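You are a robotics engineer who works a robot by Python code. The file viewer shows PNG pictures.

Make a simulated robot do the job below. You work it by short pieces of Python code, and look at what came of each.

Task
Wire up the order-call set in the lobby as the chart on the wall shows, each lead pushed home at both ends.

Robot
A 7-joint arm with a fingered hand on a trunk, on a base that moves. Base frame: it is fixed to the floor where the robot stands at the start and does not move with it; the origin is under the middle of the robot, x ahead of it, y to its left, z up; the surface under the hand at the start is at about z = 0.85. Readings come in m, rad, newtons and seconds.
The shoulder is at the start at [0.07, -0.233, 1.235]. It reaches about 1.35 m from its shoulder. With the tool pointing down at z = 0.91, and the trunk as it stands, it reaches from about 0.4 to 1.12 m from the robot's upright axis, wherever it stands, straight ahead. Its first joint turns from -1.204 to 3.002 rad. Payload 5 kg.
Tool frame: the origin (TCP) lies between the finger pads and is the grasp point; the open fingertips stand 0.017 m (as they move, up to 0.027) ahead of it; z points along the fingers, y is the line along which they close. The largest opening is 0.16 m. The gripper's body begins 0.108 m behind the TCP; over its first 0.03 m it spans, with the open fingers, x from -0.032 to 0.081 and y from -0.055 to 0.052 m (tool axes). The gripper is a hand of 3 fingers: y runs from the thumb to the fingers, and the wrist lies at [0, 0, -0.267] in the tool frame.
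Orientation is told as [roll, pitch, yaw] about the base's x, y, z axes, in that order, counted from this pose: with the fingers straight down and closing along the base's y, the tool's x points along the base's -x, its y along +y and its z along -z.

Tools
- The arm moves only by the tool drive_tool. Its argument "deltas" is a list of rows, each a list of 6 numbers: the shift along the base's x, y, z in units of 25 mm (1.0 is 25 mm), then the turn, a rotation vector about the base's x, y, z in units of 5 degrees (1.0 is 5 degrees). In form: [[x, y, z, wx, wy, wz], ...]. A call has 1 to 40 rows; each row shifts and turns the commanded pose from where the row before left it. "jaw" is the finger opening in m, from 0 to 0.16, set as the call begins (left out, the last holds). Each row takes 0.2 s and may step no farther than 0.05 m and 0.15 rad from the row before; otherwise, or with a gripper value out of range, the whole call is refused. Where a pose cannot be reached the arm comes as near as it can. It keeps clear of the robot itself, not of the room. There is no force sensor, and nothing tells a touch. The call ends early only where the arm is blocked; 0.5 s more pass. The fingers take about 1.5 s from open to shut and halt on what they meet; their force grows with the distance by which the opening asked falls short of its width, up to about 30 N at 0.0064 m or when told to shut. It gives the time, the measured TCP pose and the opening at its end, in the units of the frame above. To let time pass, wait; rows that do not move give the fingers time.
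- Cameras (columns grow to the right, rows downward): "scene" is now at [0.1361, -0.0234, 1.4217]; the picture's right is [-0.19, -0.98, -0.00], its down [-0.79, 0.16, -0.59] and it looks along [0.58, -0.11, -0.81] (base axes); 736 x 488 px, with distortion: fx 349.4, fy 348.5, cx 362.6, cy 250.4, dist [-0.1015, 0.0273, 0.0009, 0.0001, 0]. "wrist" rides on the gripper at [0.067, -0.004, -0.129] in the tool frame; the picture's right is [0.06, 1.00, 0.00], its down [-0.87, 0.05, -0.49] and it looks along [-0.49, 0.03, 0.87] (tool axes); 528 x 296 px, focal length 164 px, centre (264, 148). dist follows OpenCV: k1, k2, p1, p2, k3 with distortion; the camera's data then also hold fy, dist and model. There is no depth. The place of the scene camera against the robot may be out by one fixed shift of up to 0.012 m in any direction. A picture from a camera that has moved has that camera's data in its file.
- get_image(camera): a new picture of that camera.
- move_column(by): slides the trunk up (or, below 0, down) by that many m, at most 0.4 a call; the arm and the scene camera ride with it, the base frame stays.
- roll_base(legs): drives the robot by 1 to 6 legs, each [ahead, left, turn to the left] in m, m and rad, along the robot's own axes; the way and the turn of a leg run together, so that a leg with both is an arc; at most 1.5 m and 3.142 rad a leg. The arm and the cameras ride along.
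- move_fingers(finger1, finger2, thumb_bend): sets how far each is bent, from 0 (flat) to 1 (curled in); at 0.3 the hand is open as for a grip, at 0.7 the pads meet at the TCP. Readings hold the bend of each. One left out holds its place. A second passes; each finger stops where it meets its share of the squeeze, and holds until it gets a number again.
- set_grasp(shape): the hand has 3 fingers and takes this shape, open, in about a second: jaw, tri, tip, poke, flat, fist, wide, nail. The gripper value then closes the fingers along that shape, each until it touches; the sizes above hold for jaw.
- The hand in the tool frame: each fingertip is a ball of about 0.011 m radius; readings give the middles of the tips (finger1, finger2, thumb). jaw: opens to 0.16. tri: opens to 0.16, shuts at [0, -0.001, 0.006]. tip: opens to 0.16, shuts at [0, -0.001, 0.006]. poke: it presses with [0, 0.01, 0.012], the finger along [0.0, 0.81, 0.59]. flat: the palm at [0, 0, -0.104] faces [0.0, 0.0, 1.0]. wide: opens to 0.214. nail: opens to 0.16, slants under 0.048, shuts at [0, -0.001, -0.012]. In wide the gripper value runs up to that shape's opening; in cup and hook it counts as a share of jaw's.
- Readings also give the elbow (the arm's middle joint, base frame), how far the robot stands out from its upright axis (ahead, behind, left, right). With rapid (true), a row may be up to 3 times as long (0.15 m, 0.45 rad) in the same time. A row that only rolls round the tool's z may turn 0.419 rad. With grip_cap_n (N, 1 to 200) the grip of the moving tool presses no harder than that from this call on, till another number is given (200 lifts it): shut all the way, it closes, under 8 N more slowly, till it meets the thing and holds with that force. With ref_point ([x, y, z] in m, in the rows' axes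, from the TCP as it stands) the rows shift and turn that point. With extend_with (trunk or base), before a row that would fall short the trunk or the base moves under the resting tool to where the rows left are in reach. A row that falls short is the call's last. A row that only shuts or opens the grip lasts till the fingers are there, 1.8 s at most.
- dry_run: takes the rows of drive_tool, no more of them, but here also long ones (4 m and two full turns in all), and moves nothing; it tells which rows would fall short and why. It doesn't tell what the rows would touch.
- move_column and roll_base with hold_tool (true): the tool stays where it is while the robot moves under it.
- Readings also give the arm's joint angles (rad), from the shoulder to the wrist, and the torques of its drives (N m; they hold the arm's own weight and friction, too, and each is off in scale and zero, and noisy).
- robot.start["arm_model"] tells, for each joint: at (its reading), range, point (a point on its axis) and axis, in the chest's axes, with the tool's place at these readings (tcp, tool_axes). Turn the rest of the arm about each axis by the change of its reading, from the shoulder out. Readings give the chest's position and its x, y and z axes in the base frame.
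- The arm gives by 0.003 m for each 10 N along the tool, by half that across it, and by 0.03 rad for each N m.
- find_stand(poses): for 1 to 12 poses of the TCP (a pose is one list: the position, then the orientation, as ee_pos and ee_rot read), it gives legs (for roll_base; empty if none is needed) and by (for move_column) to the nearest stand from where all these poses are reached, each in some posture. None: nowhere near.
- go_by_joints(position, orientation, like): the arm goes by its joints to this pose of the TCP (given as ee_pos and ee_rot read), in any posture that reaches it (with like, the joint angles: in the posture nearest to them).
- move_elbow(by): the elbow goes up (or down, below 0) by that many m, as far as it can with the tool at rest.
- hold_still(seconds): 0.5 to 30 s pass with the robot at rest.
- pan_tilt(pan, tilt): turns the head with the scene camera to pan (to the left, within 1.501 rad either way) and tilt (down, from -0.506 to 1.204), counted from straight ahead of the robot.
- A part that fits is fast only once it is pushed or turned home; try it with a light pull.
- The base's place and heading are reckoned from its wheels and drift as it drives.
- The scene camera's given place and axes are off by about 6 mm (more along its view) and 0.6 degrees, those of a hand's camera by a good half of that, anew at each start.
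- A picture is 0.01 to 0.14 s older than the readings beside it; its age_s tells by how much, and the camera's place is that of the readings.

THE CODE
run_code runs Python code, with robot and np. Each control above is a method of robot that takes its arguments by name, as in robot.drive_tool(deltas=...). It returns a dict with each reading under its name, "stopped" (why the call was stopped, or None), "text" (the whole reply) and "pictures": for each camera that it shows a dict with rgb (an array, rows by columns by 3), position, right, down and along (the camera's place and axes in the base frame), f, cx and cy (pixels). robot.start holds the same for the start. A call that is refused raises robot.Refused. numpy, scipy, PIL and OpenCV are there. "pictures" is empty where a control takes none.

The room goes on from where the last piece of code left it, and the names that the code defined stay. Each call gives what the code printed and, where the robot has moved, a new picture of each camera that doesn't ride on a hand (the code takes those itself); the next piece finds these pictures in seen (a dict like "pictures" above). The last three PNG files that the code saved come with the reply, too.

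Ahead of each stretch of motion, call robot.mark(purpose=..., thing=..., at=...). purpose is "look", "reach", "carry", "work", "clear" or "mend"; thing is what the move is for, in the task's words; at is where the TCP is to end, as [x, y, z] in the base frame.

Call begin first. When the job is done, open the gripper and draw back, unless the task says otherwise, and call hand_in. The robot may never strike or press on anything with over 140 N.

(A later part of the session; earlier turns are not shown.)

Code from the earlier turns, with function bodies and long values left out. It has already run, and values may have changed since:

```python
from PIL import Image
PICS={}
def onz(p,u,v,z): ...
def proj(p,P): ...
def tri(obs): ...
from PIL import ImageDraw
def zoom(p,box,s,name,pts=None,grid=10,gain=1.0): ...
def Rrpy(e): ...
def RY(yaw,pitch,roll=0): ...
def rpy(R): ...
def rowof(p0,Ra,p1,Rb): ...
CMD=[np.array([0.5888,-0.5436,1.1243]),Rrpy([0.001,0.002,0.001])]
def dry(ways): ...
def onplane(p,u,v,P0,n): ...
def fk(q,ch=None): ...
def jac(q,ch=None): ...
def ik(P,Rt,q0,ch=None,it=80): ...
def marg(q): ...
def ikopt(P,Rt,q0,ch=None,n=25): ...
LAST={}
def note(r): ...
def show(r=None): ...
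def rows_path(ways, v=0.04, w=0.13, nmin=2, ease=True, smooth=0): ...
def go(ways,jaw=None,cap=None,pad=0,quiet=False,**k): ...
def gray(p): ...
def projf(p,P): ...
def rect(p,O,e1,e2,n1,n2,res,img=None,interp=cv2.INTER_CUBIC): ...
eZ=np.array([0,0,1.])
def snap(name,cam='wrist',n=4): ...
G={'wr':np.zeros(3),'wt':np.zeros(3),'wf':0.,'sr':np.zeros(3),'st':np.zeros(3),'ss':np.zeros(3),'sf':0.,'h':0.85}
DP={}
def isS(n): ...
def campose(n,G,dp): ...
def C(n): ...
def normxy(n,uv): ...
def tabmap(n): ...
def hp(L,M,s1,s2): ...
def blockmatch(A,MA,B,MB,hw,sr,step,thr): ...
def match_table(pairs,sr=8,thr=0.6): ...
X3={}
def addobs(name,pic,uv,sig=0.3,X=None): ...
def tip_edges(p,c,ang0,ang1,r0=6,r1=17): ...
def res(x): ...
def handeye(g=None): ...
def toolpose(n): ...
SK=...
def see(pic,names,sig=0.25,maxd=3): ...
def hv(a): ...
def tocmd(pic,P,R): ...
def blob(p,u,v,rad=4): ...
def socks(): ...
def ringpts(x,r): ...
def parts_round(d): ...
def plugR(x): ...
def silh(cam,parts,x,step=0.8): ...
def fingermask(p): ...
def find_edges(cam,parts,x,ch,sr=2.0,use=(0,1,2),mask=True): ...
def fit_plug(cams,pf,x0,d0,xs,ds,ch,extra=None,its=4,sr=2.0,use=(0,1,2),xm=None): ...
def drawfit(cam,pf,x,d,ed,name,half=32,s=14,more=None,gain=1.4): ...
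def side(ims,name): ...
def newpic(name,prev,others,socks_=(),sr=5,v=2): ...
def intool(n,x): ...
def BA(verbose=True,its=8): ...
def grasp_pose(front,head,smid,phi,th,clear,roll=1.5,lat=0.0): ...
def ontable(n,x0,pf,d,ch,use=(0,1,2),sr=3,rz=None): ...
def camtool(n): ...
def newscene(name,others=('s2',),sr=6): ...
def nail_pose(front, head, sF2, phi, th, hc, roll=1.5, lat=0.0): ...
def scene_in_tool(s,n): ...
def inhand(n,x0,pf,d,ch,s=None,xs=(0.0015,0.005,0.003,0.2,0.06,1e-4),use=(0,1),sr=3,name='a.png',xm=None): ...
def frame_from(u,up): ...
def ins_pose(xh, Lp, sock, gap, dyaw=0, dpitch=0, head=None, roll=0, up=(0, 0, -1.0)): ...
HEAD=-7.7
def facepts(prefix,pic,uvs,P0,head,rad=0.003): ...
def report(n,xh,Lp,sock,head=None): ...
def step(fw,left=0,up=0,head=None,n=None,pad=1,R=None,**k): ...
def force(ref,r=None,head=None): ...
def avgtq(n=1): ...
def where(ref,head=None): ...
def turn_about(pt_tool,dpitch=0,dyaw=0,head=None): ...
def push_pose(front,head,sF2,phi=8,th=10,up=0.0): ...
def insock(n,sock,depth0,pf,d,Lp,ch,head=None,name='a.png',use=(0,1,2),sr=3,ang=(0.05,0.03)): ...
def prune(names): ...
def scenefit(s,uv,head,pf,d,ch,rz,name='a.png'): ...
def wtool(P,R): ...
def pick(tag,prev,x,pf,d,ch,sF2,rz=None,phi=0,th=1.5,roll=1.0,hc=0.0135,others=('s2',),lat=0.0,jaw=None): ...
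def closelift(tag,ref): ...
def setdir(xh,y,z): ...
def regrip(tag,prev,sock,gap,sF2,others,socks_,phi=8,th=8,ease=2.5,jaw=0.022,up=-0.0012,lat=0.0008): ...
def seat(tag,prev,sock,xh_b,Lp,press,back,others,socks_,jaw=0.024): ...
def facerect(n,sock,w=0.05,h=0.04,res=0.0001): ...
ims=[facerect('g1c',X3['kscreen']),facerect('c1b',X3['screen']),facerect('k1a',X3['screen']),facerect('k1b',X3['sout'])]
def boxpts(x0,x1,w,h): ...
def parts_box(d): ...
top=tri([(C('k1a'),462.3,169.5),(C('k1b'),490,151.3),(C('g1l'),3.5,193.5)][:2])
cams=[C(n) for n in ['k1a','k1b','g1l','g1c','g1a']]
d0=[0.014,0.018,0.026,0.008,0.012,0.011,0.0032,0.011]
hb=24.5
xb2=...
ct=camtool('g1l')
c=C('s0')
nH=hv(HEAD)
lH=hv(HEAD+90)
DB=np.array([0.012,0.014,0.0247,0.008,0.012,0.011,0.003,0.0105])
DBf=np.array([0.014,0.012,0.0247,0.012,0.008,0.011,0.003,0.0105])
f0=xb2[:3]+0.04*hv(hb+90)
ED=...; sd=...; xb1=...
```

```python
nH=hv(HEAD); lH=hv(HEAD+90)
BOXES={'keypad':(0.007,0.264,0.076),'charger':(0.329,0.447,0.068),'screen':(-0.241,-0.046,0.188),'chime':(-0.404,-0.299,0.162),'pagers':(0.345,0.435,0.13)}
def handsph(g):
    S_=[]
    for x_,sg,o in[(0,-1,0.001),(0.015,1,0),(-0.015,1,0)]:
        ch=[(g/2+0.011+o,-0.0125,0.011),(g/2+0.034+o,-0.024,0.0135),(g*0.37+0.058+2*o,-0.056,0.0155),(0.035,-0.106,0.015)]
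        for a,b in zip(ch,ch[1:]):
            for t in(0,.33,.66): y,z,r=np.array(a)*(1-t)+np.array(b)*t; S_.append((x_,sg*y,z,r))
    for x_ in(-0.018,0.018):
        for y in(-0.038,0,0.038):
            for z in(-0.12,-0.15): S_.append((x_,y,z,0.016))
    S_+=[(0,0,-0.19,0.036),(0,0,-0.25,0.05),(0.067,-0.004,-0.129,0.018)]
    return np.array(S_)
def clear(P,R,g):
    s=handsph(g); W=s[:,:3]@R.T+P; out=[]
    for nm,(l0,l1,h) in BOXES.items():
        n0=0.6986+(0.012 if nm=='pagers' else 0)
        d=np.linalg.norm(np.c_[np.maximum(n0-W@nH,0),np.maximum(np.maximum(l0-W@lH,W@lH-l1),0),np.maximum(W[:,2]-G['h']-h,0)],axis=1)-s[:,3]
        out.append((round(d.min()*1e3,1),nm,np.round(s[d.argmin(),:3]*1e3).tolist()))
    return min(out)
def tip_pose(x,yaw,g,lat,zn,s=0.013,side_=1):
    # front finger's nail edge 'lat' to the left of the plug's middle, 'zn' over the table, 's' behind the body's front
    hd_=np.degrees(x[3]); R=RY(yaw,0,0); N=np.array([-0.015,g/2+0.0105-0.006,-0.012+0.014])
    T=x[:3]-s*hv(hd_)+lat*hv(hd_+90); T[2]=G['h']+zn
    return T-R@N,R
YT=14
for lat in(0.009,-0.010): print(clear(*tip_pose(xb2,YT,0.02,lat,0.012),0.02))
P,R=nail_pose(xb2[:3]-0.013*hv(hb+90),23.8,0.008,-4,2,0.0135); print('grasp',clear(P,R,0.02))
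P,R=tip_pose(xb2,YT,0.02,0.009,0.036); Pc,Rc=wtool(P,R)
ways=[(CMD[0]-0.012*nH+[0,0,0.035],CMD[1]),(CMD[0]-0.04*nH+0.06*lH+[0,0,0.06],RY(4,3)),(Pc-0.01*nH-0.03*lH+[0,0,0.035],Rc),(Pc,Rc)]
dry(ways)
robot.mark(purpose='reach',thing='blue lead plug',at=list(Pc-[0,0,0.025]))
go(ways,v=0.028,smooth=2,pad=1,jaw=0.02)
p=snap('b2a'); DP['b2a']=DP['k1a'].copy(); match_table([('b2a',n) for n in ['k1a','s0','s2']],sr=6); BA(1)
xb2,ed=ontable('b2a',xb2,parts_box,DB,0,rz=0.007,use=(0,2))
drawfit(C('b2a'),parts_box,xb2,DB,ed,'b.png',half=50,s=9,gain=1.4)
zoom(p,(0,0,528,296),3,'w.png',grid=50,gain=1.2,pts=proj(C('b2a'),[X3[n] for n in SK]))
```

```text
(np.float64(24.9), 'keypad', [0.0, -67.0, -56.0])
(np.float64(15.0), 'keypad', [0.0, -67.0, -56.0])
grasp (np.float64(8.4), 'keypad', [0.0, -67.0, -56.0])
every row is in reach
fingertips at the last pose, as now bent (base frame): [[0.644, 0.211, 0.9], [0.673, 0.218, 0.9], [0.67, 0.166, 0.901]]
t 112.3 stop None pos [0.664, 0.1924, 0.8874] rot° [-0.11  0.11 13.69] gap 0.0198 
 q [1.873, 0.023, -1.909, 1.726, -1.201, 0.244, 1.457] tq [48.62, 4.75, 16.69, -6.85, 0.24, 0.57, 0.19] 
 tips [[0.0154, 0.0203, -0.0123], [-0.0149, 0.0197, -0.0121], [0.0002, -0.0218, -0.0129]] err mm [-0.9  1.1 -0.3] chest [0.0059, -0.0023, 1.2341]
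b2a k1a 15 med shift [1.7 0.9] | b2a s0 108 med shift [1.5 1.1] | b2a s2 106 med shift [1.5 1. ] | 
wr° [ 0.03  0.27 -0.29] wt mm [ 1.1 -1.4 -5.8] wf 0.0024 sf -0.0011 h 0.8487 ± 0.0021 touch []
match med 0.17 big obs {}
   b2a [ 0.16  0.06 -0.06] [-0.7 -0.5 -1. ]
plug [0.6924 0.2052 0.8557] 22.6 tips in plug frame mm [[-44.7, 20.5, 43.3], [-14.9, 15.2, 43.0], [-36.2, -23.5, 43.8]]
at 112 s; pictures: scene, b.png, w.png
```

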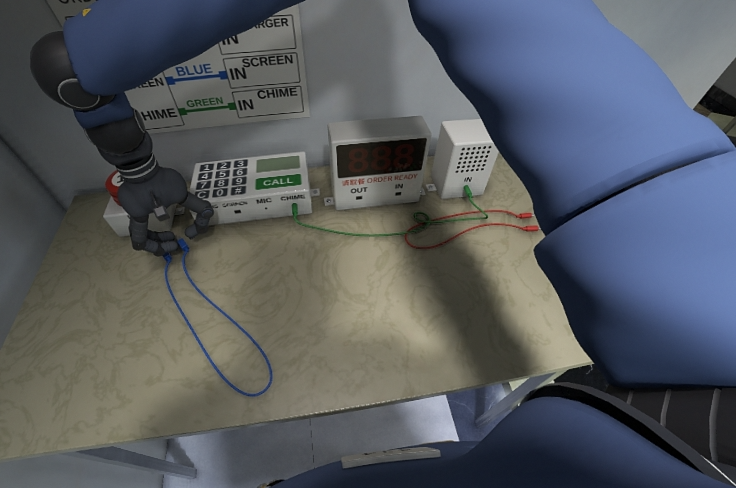

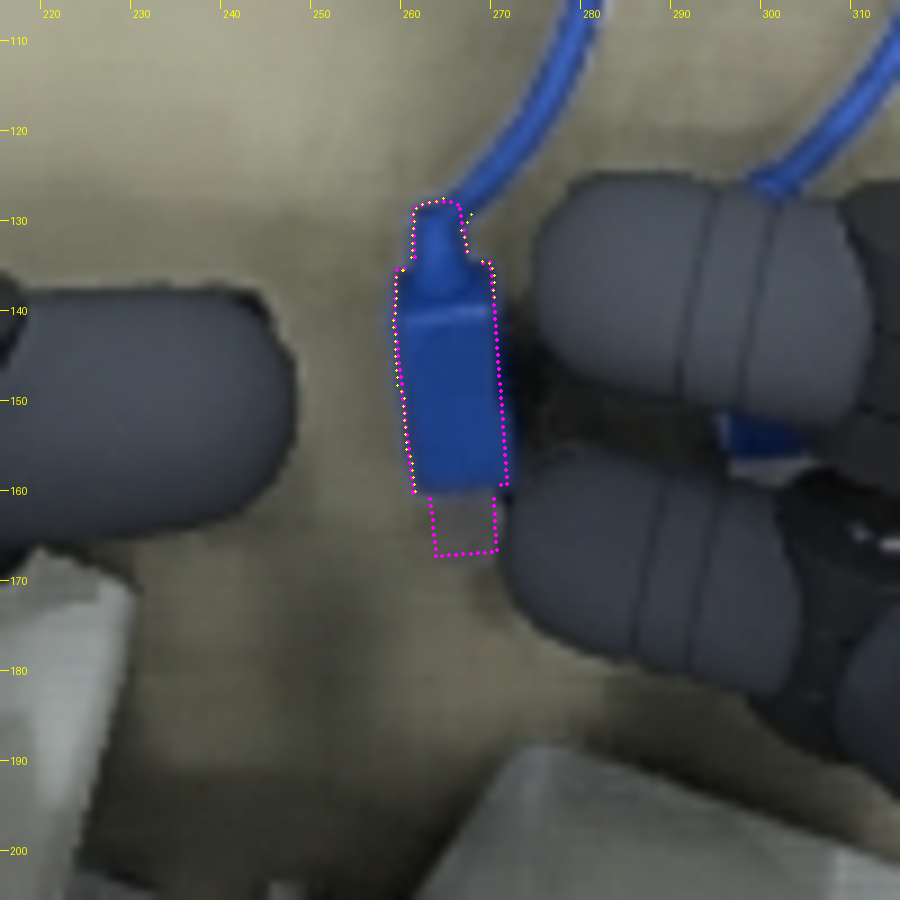

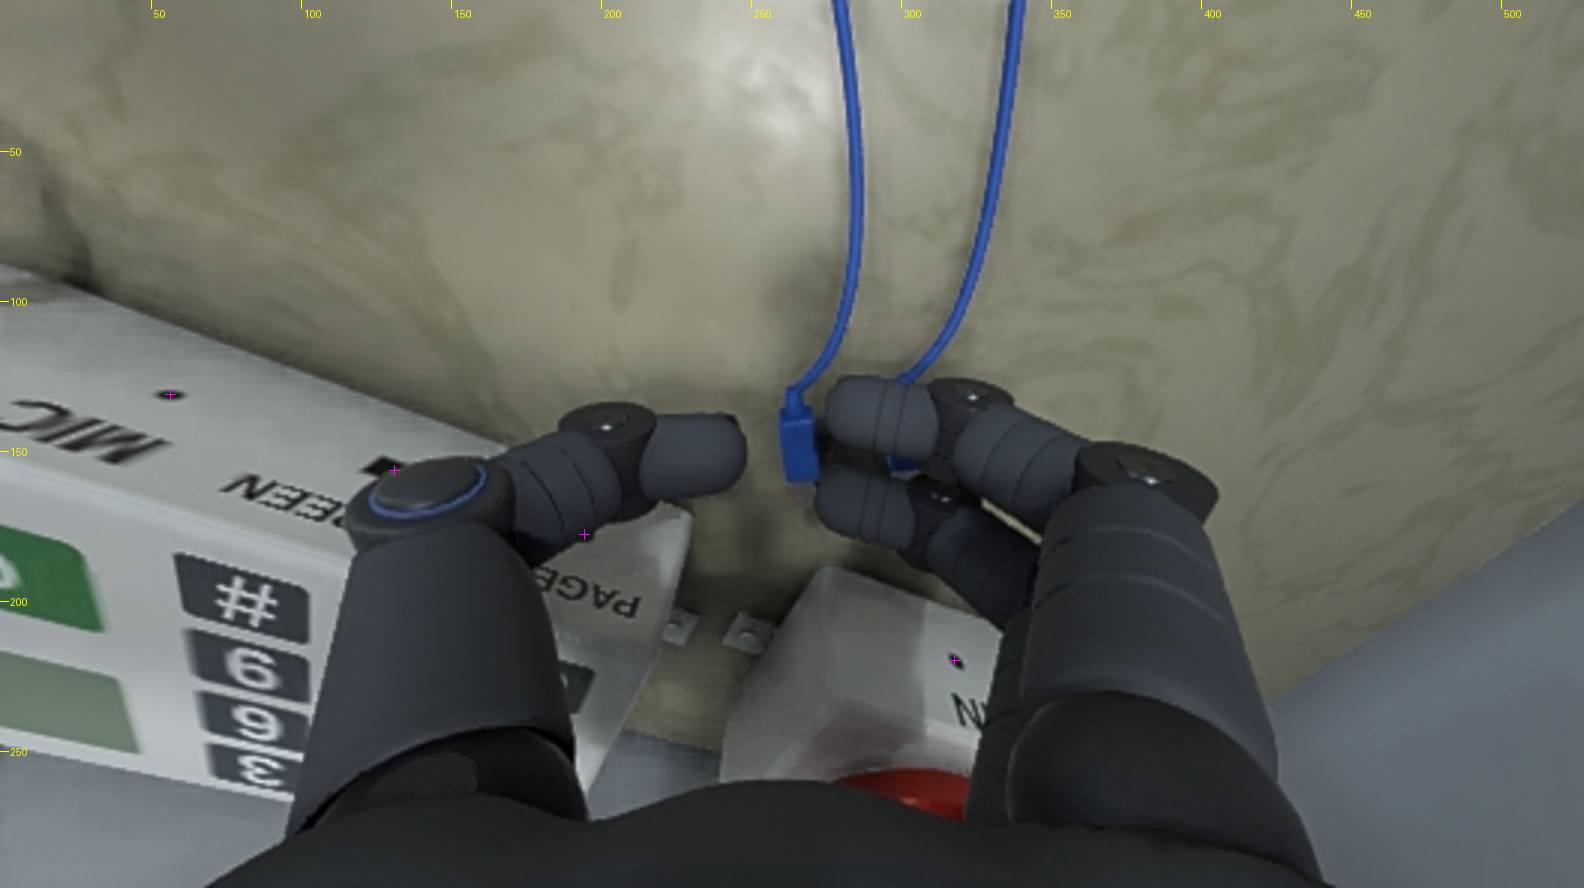

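```python
see('b2a',['charger','mic'],maxd=3)
def rollover(x,prev,yaw,s=0.013):
    path=[(9.5,22),(9.5,10),(6.8,11.7),(3.3,14.5),(-0.7,16.2),(-5,16.9),(-10,16.4)]
    W=[tocmd(prev,*tip_pose(x,yaw,0.02,a/1e3,b/1e3,s=s)) for a,b in path]
    go(W[:2],v=0.009,pad=0,quiet=True)
    robot.mark(purpose='work',thing='roll the blue plug onto its wide side',at=list(W[-1][0]))
    go(W[2:],v=0.0035,ease=False,pad=1)
rollover(xb2,'b2a',YT)
p=newpic('b2b','b2a',['s0','s2'],['charger','mic'],v=0)
drawfit(C('b2b'),parts_box,xb2,DB,None,'a.png',half=50,s=10,gain=1.5)
```

```text
t 115.3 stop None pos [0.6753, 0.1732, 0.8692] rot° [ 0.11 -0.23 13.87] gap 0.0201 
 q [1.854, 0.047, -1.937, 1.726, -1.182, 0.22, 1.431] tq [48.79, 3.61, 16.94, -7.24, 0.14, 0.62, 0.18] 
 tips [[0.0154, 0.0203, -0.0123], [-0.0155, 0.0214, -0.0108], [0.0002, -0.0218, -0.0129]] err mm [ 0.6 -1.   1.2] chest [0.0062, -0.0023, 1.2351]
b2b b2a 79 med shift [-1.   0.1] | b2b s0 86 med shift [-1.1  0.1] | b2b s2 87 med shift [-1.2  0.1] | 
tool vis [0.6739 0.1731 0.8679] [ 0.12 -0.02 13.74] tips clear mm [20.4 19.  21. ]
at 115 s; pictures: scene, a.png
```

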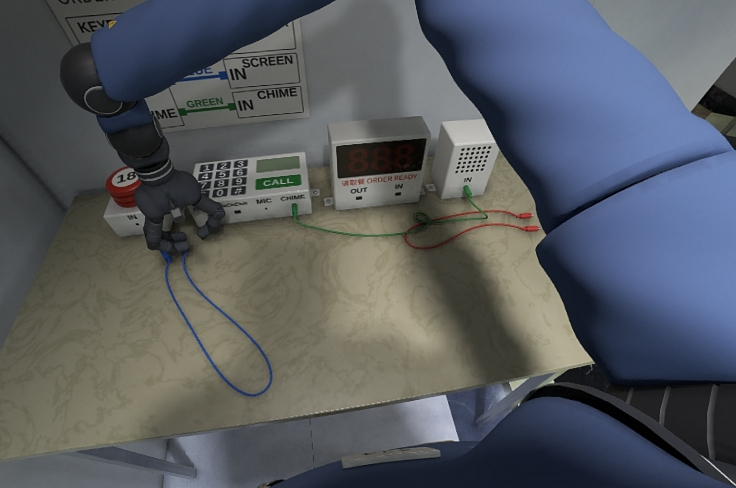

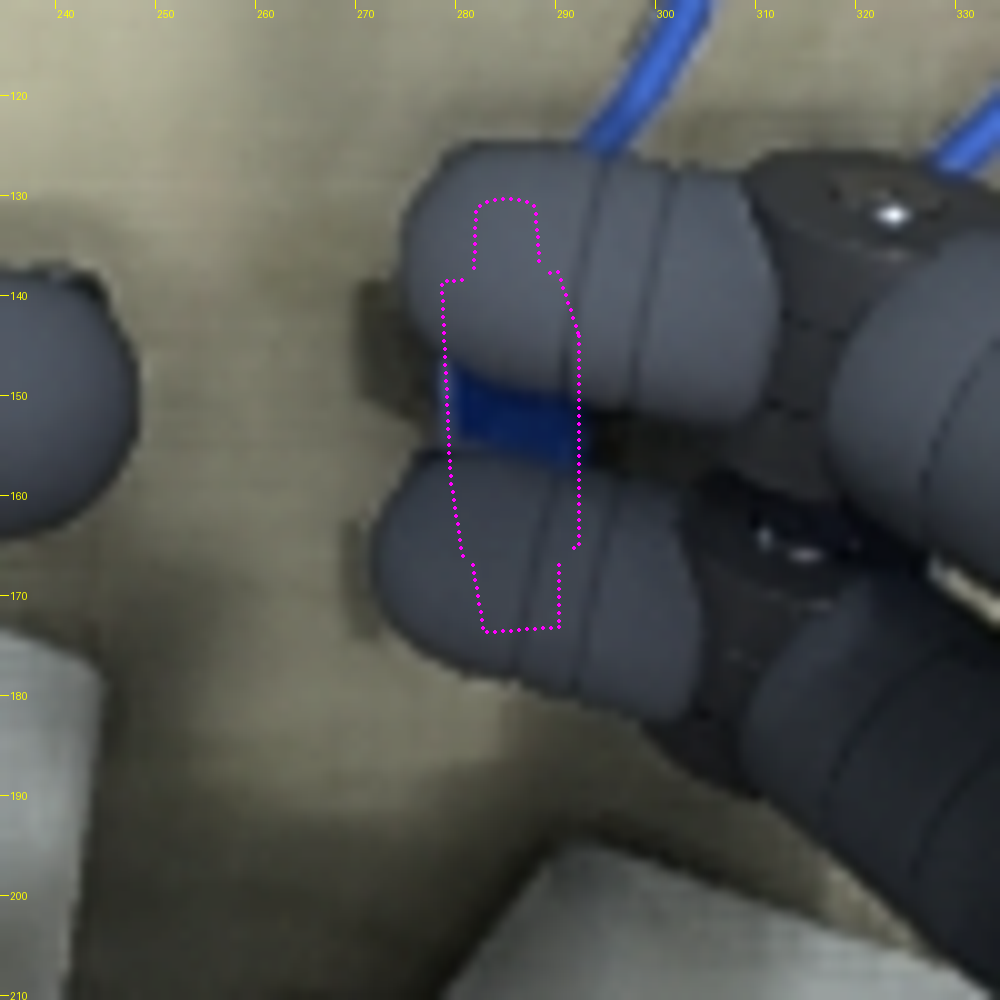

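```python
st=scene_in_tool('s8','g1l'); ct=camtool('g1l'); T=np.array([0,-0.0224,-0.0131])
def nailpts(a,b,w): return np.array([T+[w,a,b],T+[-w,a,b]])
def circ(cam,T,r=0.011):
    d=T-cam['position'];d/=np.linalg.norm(d);e1=np.cross(d,[0,0,1]);e1/=np.linalg.norm(e1);e2=np.cross(d,e1)
    return list(proj(cam,[T+r*(np.cos(k)*e1+np.sin(k)*e2) for k in np.linspace(0,6.28,24)]))
i1=zoom(st,(300,245,330,275),28,None,pts=circ(st,T)+list(proj(st,nailpts(0.006,0.014,0.005))),gain=2.2)
i2=zoom(ct,(222,132,252,162),28,None,pts=circ(ct,T)+list(proj(ct,nailpts(0.006,0.014,0.005))),gain=2.2)
side([i1,i2],'a.png')
for a,b,w in [(0.006,0.014,0.005),(0.006,0.012,0.006),(0.007,0.011,0.006)]: print(a,b,w,proj(st,nailpts(a,b,w)).round(1).tolist(),proj(ct,nailpts(a,b,w)).round(1).tolist())
```

```text
0.006 0.014 0.005 [[319.3, 262.9], [316.1, 266.4]] [[244.6, 138.2], [244.5, 147.8]]
0.006 0.012 0.006 [[319.5, 262.0], [315.7, 266.1]] [[244.4, 138.2], [244.3, 149.8]]
0.007 0.011 0.006 [[319.9, 261.8], [316.1, 266.0]] [[245.4, 138.8], [245.2, 150.4]]
at 115 s; pictures: a.png
```

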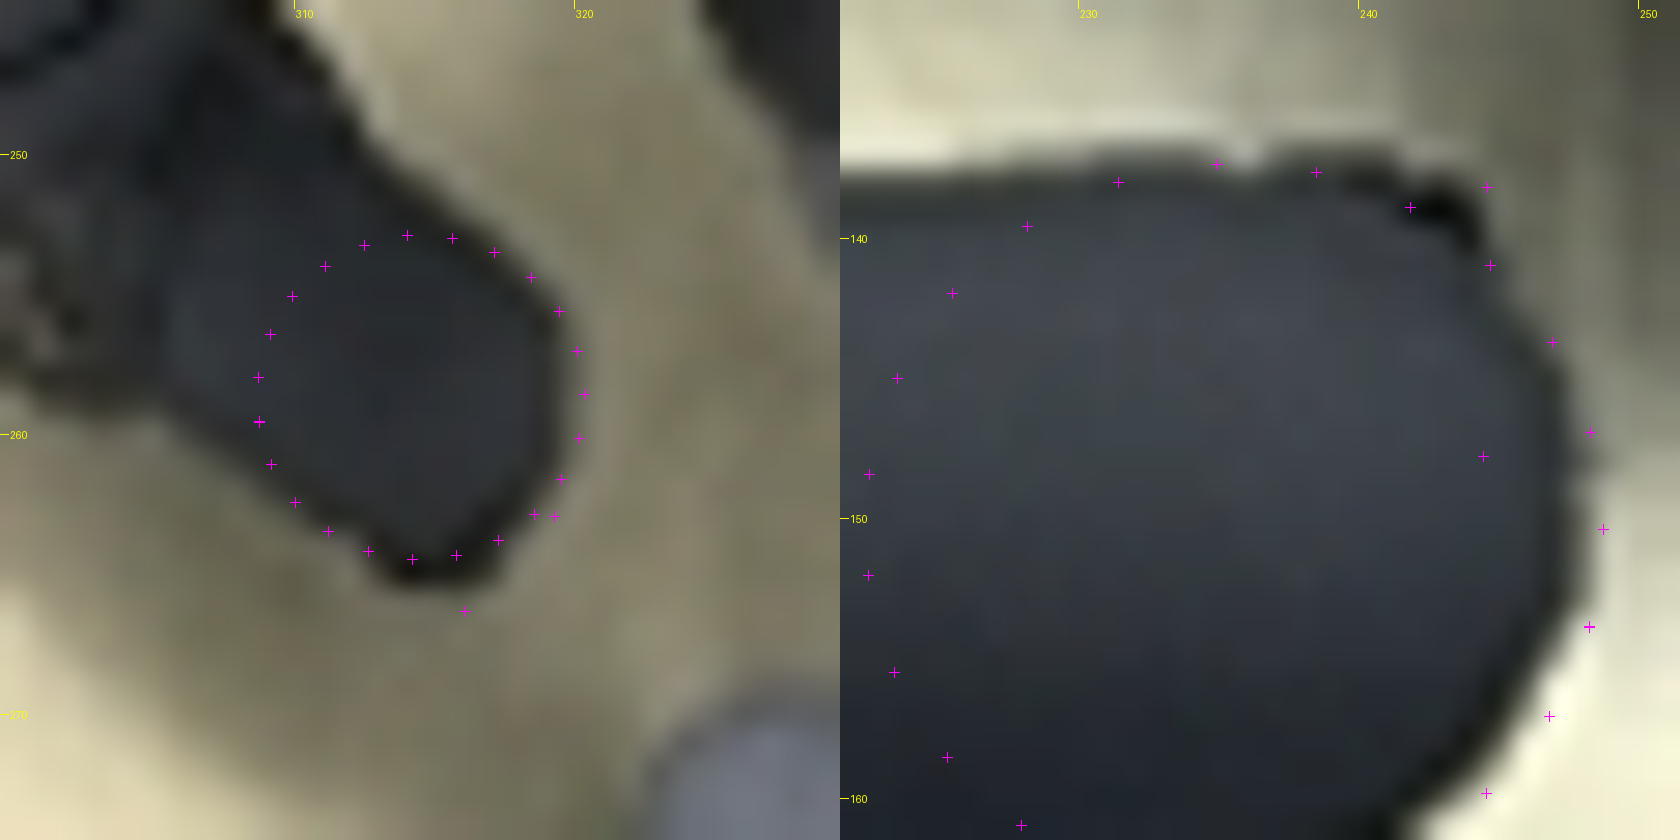

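```python
robot.mark(purpose='mend',thing='roll the blue plug onto its wide side',at=list(CMD[0]))
def f2_in_plug(n,x):
    pv,Rv=toolpose(n); T=np.array([[-0.015,0.0205,-0.0118],[0.015,0.0205,-0.0118]])@Rv.T+pv; q=(T-x[:3])@plugR(x)*1e3; q[:,2]=(T[:,2]-G['h'])*1e3; print('F2,F1 (axial, lateral, height):',q.round(1).tolist()); return q[0]
W=[tocmd('b2b',*tip_pose(xb2,YT,0.02,a/1e3,b/1e3)) for a,b in [(0,17),(9,16),(9,8.5)]]
go(W,v=0.007,pad=1,smooth=1)
p=newpic('b2c','b2b',['b2a','s2'],['charger','mic'],v=0)
xb2,ed=ontable('b2c',xb2,parts_box,DB,0,rz=0.007,use=(0,2),sr=2); q=f2_in_plug('b2c',xb2)
drawfit(C('b2c'),parts_box,xb2,DB,ed,'a.png',half=40,s=11,gain=1.5)
```

```text
t 116.8 stop None pos [0.6665, 0.1913, 0.8636] rot° [ 0.11 -0.11 14.27] gap 0.02 
 q [1.841, 0.021, -1.93, 1.716, -1.182, 0.211, 1.44] tq [46.15, 4.43, 14.46, -6.21, 0.01, 0.54, 0.23] 
 tips [[0.0154, 0.0203, -0.0123], [-0.0147, 0.0203, -0.0124], [0.0002, -0.0218, -0.0129]] err mm [-0.5 -0.   3.6] chest [0.0058, -0.0021, 1.2352]
b2c b2b 77 med shift [ 0.1 -0.4] | b2c b2a 87 med shift [ 0.1 -0.4] | b2c s2 85 med shift [ 0.1 -0.4] | 
tool vis [0.6656 0.1903 0.8616] [ 0.23  0.01 14.26] tips clear mm [14.4 14.5 14.8]
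plug [0.6927 0.2049 0.8556] 23.5 tips in plug frame mm [[-42.6, 19.8, 18.5], [-12.9, 15.0, 18.5], [-34.3, -24.2, 18.8]]
F2,F1 (axial, lateral, height): [[-12.6, 15.1, 24.9], [-42.2, 19.9, 24.9]]
at 117 s; pictures: scene, a.png
```

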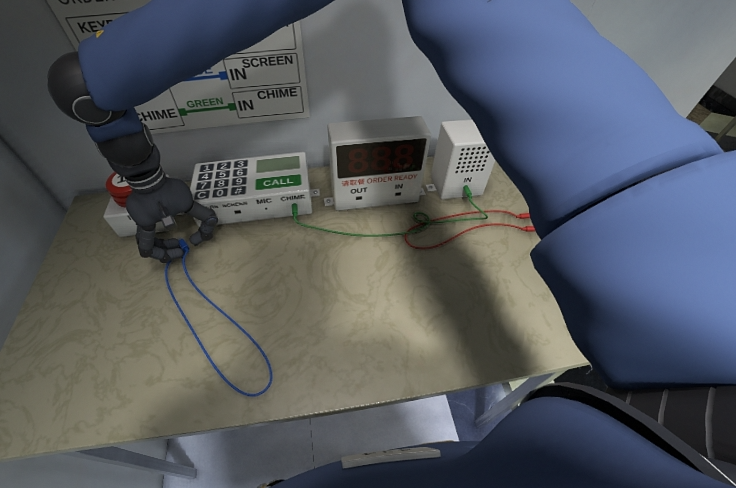

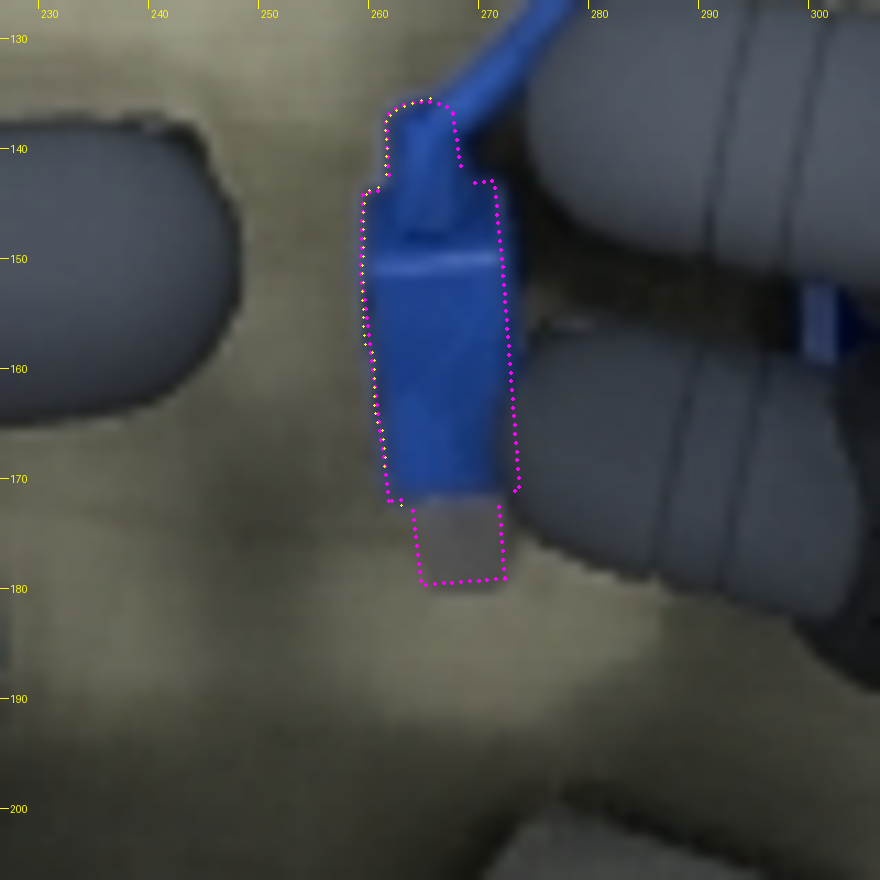

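```python
robot.mark(purpose='work',thing='roll the blue plug onto its wide side',at=list(CMD[0]-0.018*hv(113)))
lb=hv(np.degrees(xb2[3])+90); P0=CMD[0].copy()
go([(P0-0.003*lb,CMD[1]),(P0-0.008*lb+0.0025*eZ,CMD[1])],v=0.003,ease=False,pad=1)
p=newpic('b2d','b2c',['b2a','s2'],['charger','mic'],v=0); q=f2_in_plug('b2d',xb2)
drawfit(C('b2d'),parts_box,xb2,DB,None,'a.png',half=40,s=11,gain=1.5)
```

```text
t 117.9 stop None pos [0.6694, 0.1837, 0.8635] rot° [ 0.11 -0.11 14.27] gap 0.0202 
 q [1.843, 0.033, -1.932, 1.719, -1.183, 0.211, 1.431] tq [48.19, 3.47, 15.88, -7.02, -0.33, 0.72, 0.19] 
 tips [[0.0154, 0.0203, -0.0123], [-0.0152, 0.0219, -0.0119], [0.0002, -0.0218, -0.0129]] err mm [-0.8 -0.3  1. ] chest [0.0061, -0.0021, 1.235]
b2d b2c 85 med shift [1.2 0.5] | b2d b2a 82 med shift [1.1 0.6] | b2d s2 86 med shift [1.1 0.5] | 
tool vis [0.6696 0.1829 0.8619] [ 0.27 -0.01 14.24] tips clear mm [14.8 14.4 15.2]
F2,F1 (axial, lateral, height): [[-11.9, 6.6, 25.3], [-41.5, 11.4, 25.3]]
at 118 s; pictures: scene, a.png
```

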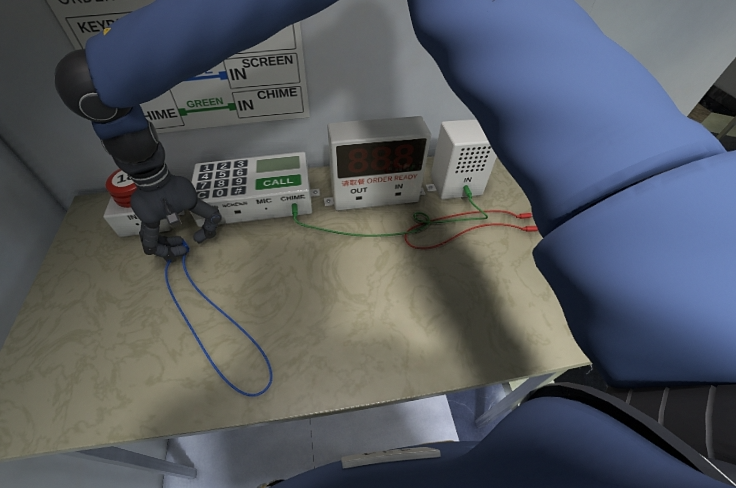

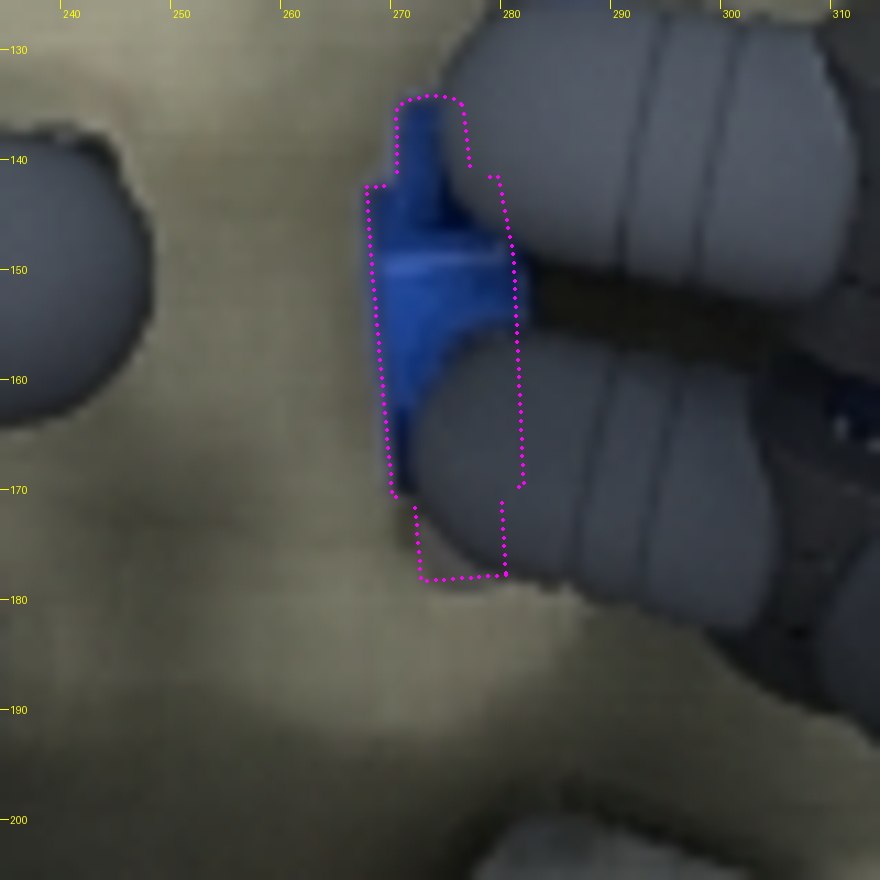

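```python
robot.mark(purpose='mend',thing='roll the blue plug onto its wide side',at=list(CMD[0]))
Pz=CMD[0]-0.0066*lb-0.025*eZ   # command for the front fingertip over the plug's middle at table height
def at_(a,b): return (Pz+a/1e3*lb+b/1e3*eZ,CMD[1])
go([at_(11,27),at_(17.5,26),at_(17.8,21)],v=0.005,quiet=True)
robot.mark(purpose='work',thing='roll the blue plug onto its wide side',at=list(at_(-3,27)[0]))
go([at_(14.5,21.6),at_(10.5,24),at_(7,25.6)],v=0.003,ease=False,pad=1)
p=newpic('b2e','b2d',['b2a','s2'],['charger','mic'],v=0); q=f2_in_plug('b2e',xb2)
drawfit(C('b2e'),parts_box,xb2,DB,None,'a.png',half=40,s=11,gain=1.5)
```

```text
t 120.6 stop None pos [0.6691, 0.1841, 0.8655] rot° [ 0.06 -0.11 14.27] gap 0.0206 
 q [1.854, 0.031, -1.937, 1.723, -1.176, 0.222, 1.435] tq [47.7, 4.36, 16.23, -6.71, 0.03, 0.67, 0.3] 
 tips [[0.0154, 0.0203, -0.0123], [-0.0152, 0.0219, -0.0119], [0.0002, -0.0218, -0.0129]] err mm [-0.9 -0.3  2.4] chest [0.0061, -0.0015, 1.2328]
b2e b2d 90 med shift [ 1.4 -0.9] | b2e b2a 84 med shift [ 1.3 -0.9] | b2e s2 86 med shift [ 1.4 -0.9] | 
tool vis [0.6691 0.1828 0.8634] [ 0.21  0.01 14.24] tips clear mm [16.2 15.8 16.7]
F2,F1 (axial, lateral, height): [[-12.4, 6.8, 26.7], [-42.0, 11.6, 26.7]]
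at 121 s; pictures: scene, a.png
```

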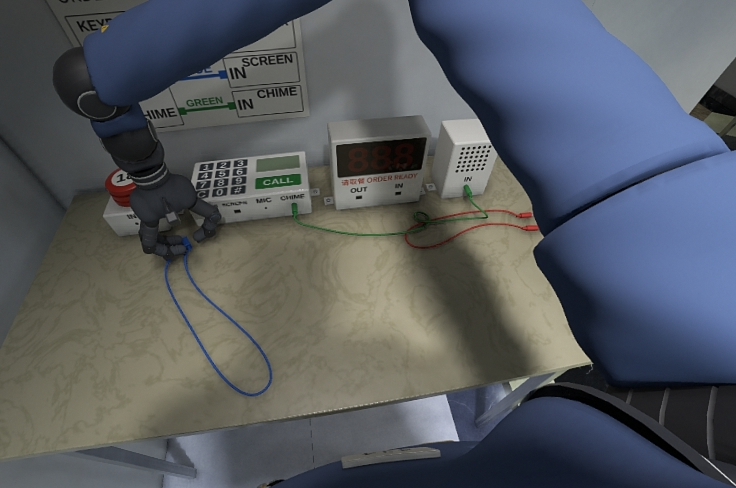

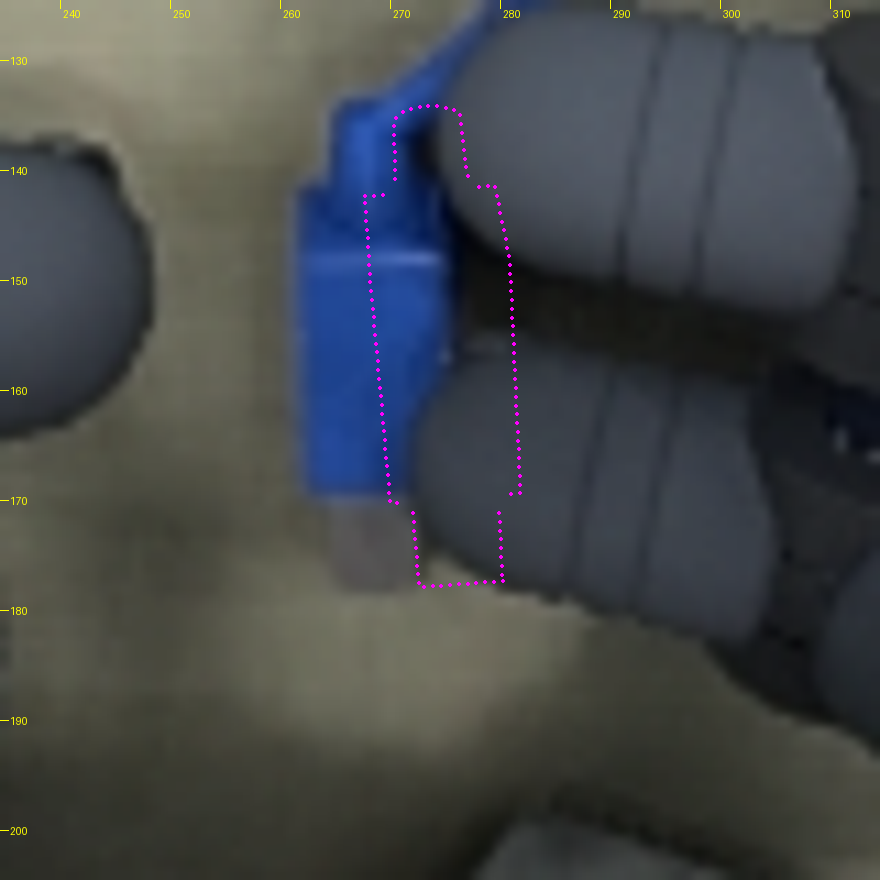

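```python
xb2,ed=ontable('b2e',xb2-np.r_[0.006*lb,0,0,0],parts_box,DB,0,rz=0.007,use=(0,2),sr=2.5)
lb=hv(np.degrees(xb2[3])+90)
TN_=np.array([0,-0.0218+0.008,-0.013+0.0108])   # thumbnail's edge at 20 mm opening
def thumb_pose(x,yaw,lat,zn,s=0.013):
    hd_=np.degrees(x[3]); R=RY(yaw,0,0); T=x[:3]-s*hv(hd_)+lat/1e3*hv(hd_+90); T[2]=G['h']+zn/1e3
    return T-R@TN_,R
def nail_in_plug(n,x):
    pv,Rv=toolpose(n); T=Rv@TN_+pv; q=(T-x[:3])@plugR(x)*1e3; q[2]=(T[2]-G['h'])*1e3; print('thumbnail (axial, lateral, height):',q.round(1)); return q
YT=4
for a,b in[(-4,14),(-23,10)]: print(clear(*thumb_pose(xb2,YT,a,b),0.02))
robot.mark(purpose='mend',thing='roll the blue plug onto its wide side',at=list(thumb_pose(xb2,YT,-4,14)[0]))
W=[tocmd('b2e',*thumb_pose(xb2,y_,a,b,s=s_)) for y_,a,b,s_ in [(9,-14,18.5,0.022),(YT,-4,17.5,0.013),(YT,-4,14,0.013)]]
go(W,v=0.008,w=0.06,pad=1,smooth=1)
p=newpic('b2f','b2e',['b2a','s2'],['charger','mic'],v=0)
xb2,ed=ontable('b2f',xb2,parts_box,DB,0,rz=0.007,use=(0,2),sr=2); q=nail_in_plug('b2f',xb2); tq2=LAST['joint torques']
drawfit(C('b2f'),parts_box,xb2,DB,ed,'a.png',half=40,s=11,gain=1.5,more=proj(camtool('b2f'),[TN_]))
```

```text
plug [0.6945 0.1976 0.8555] 20.0 tips in plug frame mm [[-42.3, 16.4, 20.3], [-11.7, 15.0, 19.9], [-31.3, -27.0, 20.6]]
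(np.float64(20.1), 'keypad', [0.0, -67.0, -56.0])
(np.float64(11.3), 'keypad', [0.0, -67.0, -56.0])
t 122.4 stop None pos [0.6823, 0.205, 0.8624] rot° [-0.23  0.17  3.84] gap 0.0209 
 q [1.827, -0.003, -1.918, 1.648, -1.21, 0.229, 1.581] tq [48.53, 5.15, 15.14, -7.56, 0.02, 0.49, 0.14] 
 tips [[0.0154, 0.0203, -0.0123], [-0.0152, 0.0219, -0.0119], [-0.0002, -0.0219, -0.0138]] err mm [-0.9  0.4  1.2] chest [0.0061, -0.0013, 1.2329]
b2f b2e 57 med shift [-3.1 -0.1] | b2f b2a 58 med shift [-2.7 -0.1] | b2f s2 78 med shift [-3.3 -0.2] | 
skip b2f charger [-4.4 -0.9]
tool vis [0.6823 0.2029 0.8612] [-0.08  0.35  3.8 ] tips clear mm [13.9 13.3 15.3]
plug [0.6938 0.1972 0.8557] 20.3 tips in plug frame mm [[-17.7, 33.1, 18.0], [12.1, 25.9, 17.4], [-14.8, -11.8, 19.3]]
thumbnail (axial, lateral, height): [-12.7  -3.9  14.7]
at 122 s; pictures: scene, a.png
```

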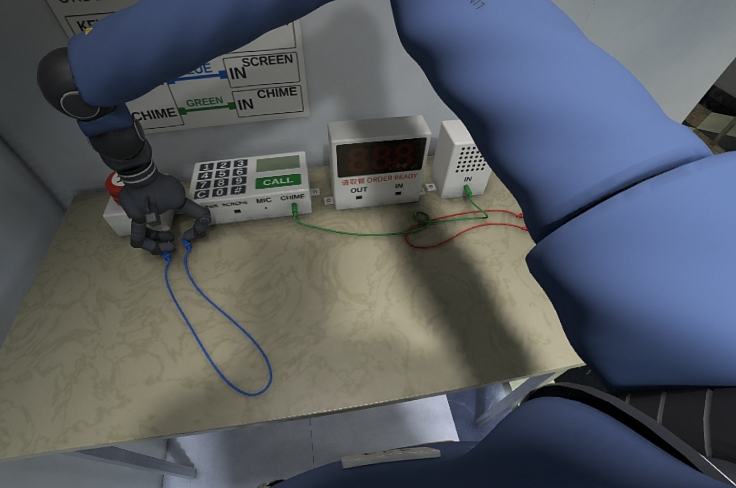

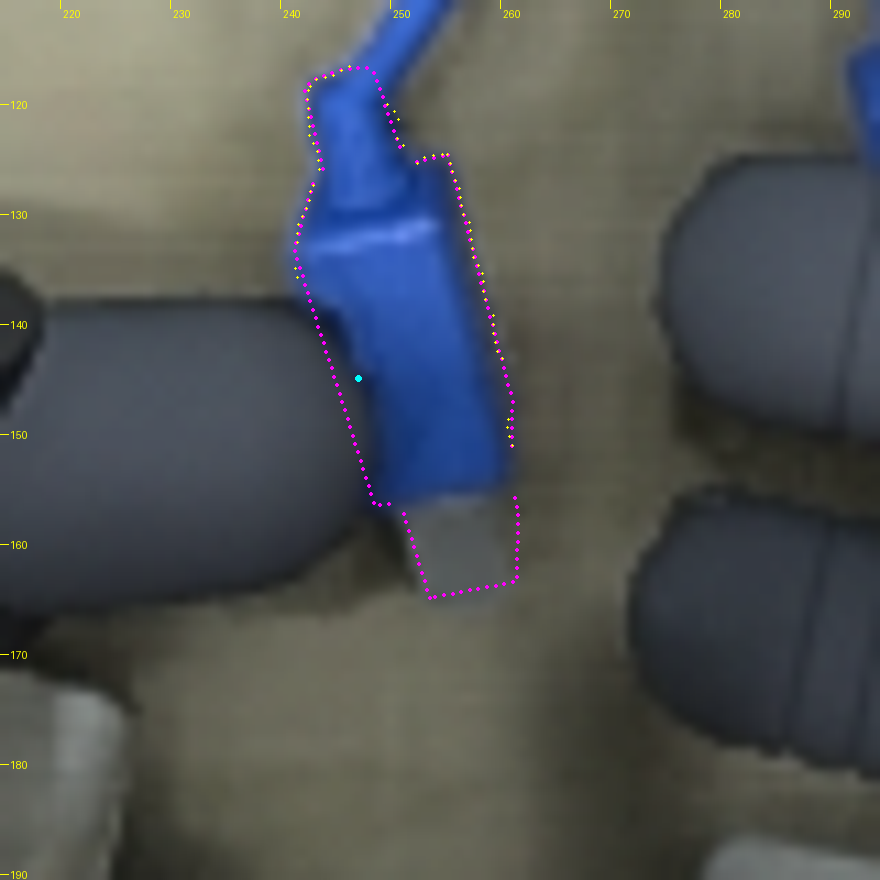

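```python
robot.mark(purpose='work',thing='roll the blue plug onto its wide side',at=list(CMD[0]-0.018*lb))
P0=CMD[0].copy(); Rk=CMD[1].copy()
def at_(a,b): return (P0+a/1e3*lb+b/1e3*eZ,Rk)
go([at_(1.2,-0.3),at_(1.0,-2.6),at_(-3,-2.6),at_(-7,-3.6)],v=0.003,ease=False,pad=1); force(tq2)
p=newpic('b2g','b2f',['b2a','s2'],['mic'],v=0); q=nail_in_plug('b2g',xb2)
drawfit(C('b2g'),parts_box,xb2,DB,None,'a.png',half=40,s=11,gain=1.5,more=proj(camtool('b2g'),[TN_]))
```

```text
t 123.9 stop None pos [0.6847, 0.1977, 0.8626] rot° [-0.29  0.29  3.84] gap 0.021 
 q [1.826, 0.005, -1.92, 1.649, -1.211, 0.229, 1.573] tq [42.0, 3.47, 12.68, -5.82, 0.44, 0.57, 0.17] 
 tips [[0.0154, 0.0203, -0.0123], [-0.0152, 0.0219, -0.0119], [-0.0001, -0.0216, -0.0138]] err mm [-0.9 -0.3  5. ] chest [0.0045, 0.0003, 1.2325]
hand pushes: forward -0.9 left 1.2 up -9.0 N
b2g b2f 42 med shift [-1.6  0.6] | b2g b2a 32 med shift [-0.8  0.6] | b2g s2 42 med shift [-1.6  0.2] | 
skip b2g mic [ 4.5 -0.9]
tool vis [0.6853 0.1966 0.8597] [-0.23  0.45  3.77] tips clear mm [13.5 12.9 15.1]
thumbnail (axial, lateral, height): [-12.1 -10.9  14.4]
at 124 s; pictures: scene, a.png
```

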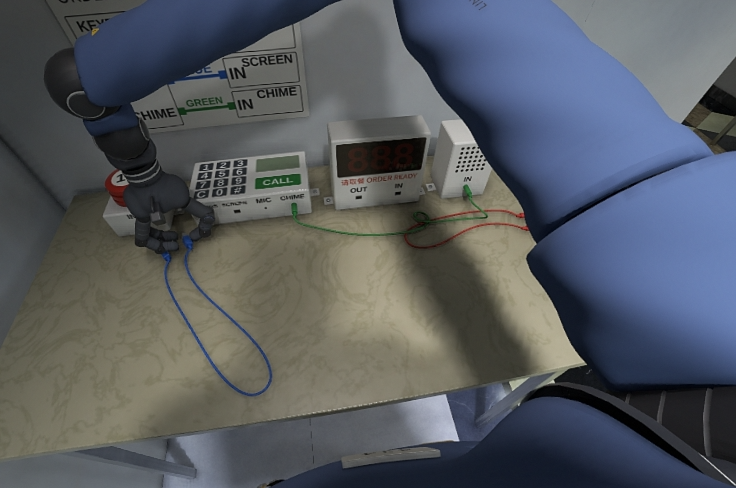

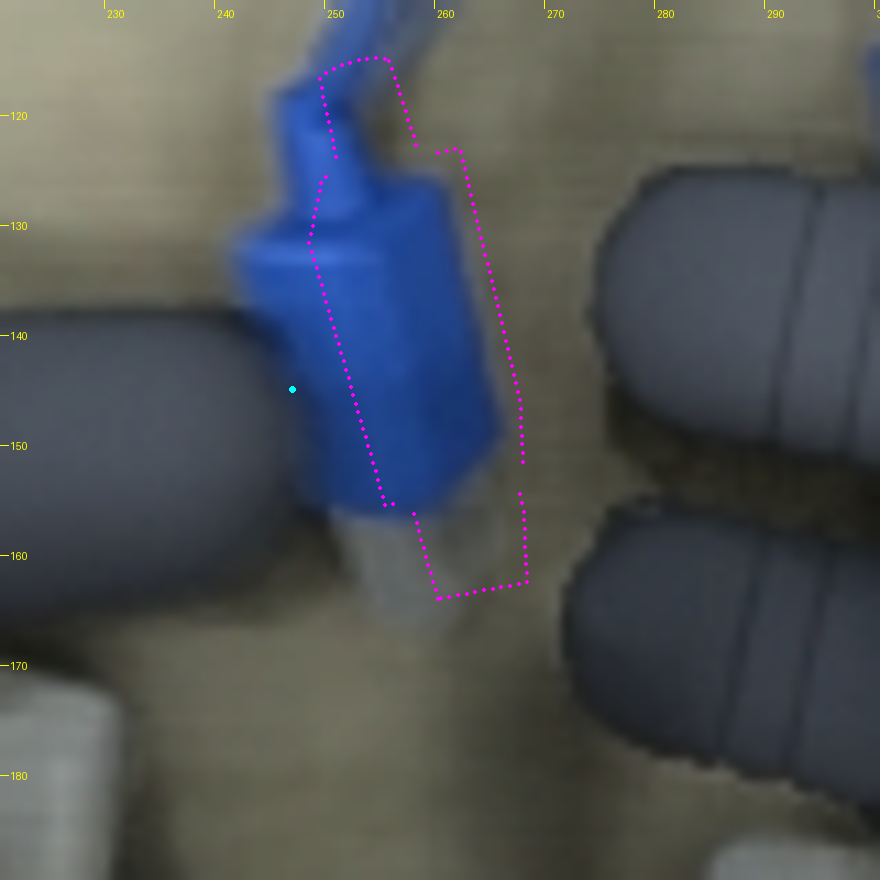

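```python
go([at_(-11,-3.8),at_(-15,-4.5),at_(-21,-4.5)],v=0.003,ease=False,pad=2); force(tq2)
p=newpic('b2h','b2g',['b2a','s2'],[],v=0); q=nail_in_plug('b2h',xb2)
xf=xb2-np.r_[0.013*lb+0.001*eZ,0,0,0]
drawfit(C('b2h'),parts_box,xf,DBf,None,'a.png',half=40,s=11,gain=1.5,more=proj(camtool('b2h'),[TN_]))
```

```text
t 125.8 stop None pos [0.6891, 0.1852, 0.8576] rot° [-0.11 -0.06  3.9 ] gap 0.0202 
 q [1.829, 0.024, -1.934, 1.667, -1.197, 0.216, 1.569] tq [49.43, 3.82, 17.01, -7.3, -0.07, 0.56, 0.25] 
 tips [[0.0151, 0.0214, -0.0108], [-0.0152, 0.0219, -0.0119], [-0.0004, -0.0223, -0.0124]] err mm [-1.3  0.4  0.9] chest [0.0064, -0.002, 1.2327]
hand pushes: forward -0.7 left 0.2 up 2.7 N
b2h b2g 26 med shift [-1.8  1. ] | b2h b2a 24 med shift [-1.8  1. ] | b2h s2 24 med shift [-1.7  1.1] | 
tool vis [0.6896 0.1839 0.855 ] [-0.17  0.04  3.84] tips clear mm [6.9 8.  8.6]
thumbnail (axial, lateral, height): [-12.5 -24.3   9.4]
at 126 s; pictures: scene, a.png
```

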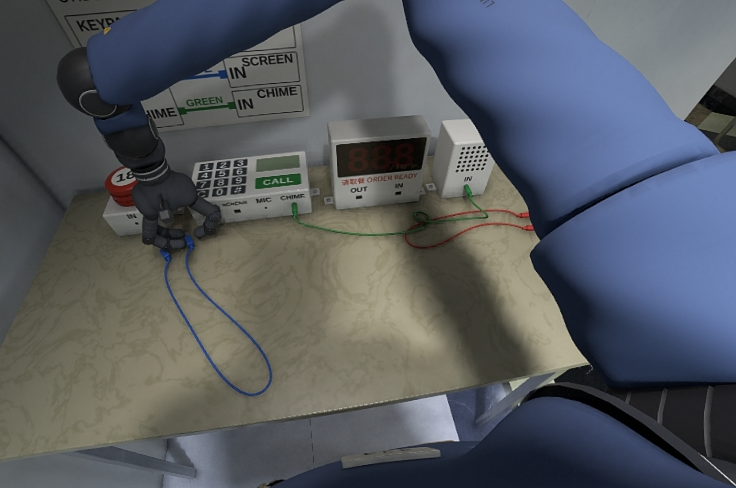

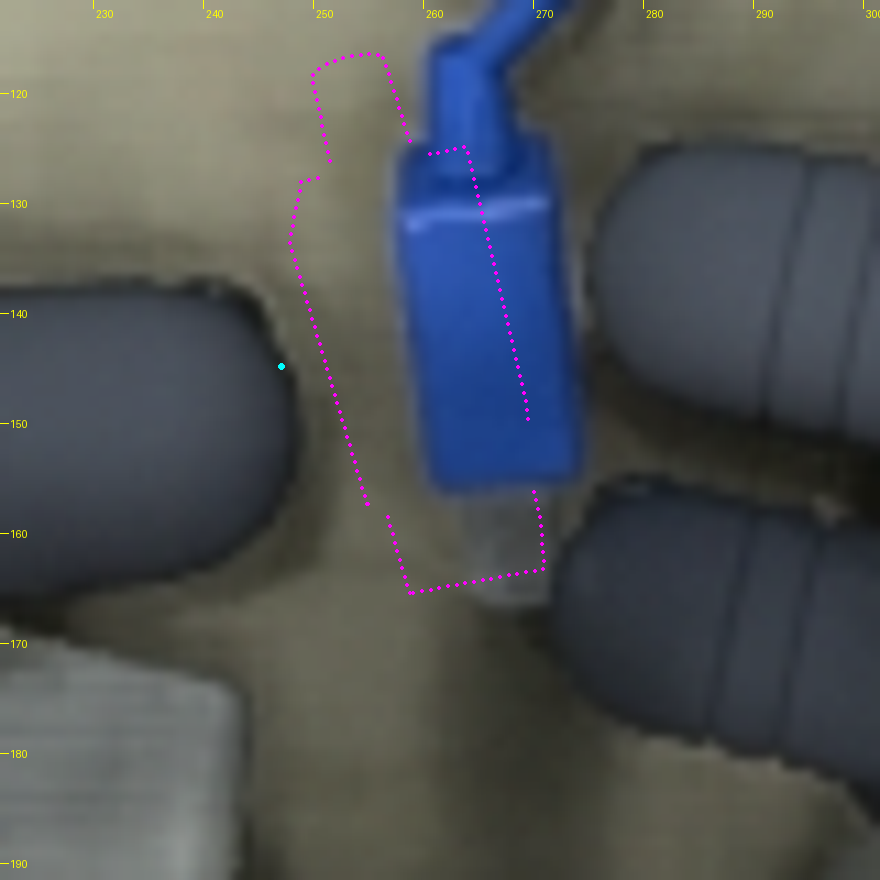

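```python
newscene('s17'); BA(0)
ims=[]
for D_,rz in[(DB,0.007),(DBf,0.006)]:
    f0=onz(C('b2h'),267.8,155.2,G['h']+2*rz)
    x,ed=ontable('b2h',[*f0,np.radians(12),0,0],parts_box,D_,0,rz=rz,use=(0,2),sr=2)
    ims.append(drawfit(C('b2h'),parts_box,x,D_,ed,None,half=42,s=11,gain=1.6))
side(ims,'a.png')
zoom(PICS['s17'],(160,215,220,275),16,'b.png',gain=1.5)
```

```text
s17 s2 690 med shift [0.1 0.1] | 
plug [0.6964 0.1891 0.8549] 12.8 tips in plug frame mm [[-19.4, 19.9, 10.9], [10.6, 15.7, 12.0], [-10.9, -25.6, 12.6]]
plug [0.6964 0.1902 0.8538] 14.3 tips in plug frame mm [[-19.1, 19.3, 11.9], [10.8, 14.4, 13.0], [-11.8, -26.4, 13.6]]
at 126 s; pictures: a.png, b.png
```

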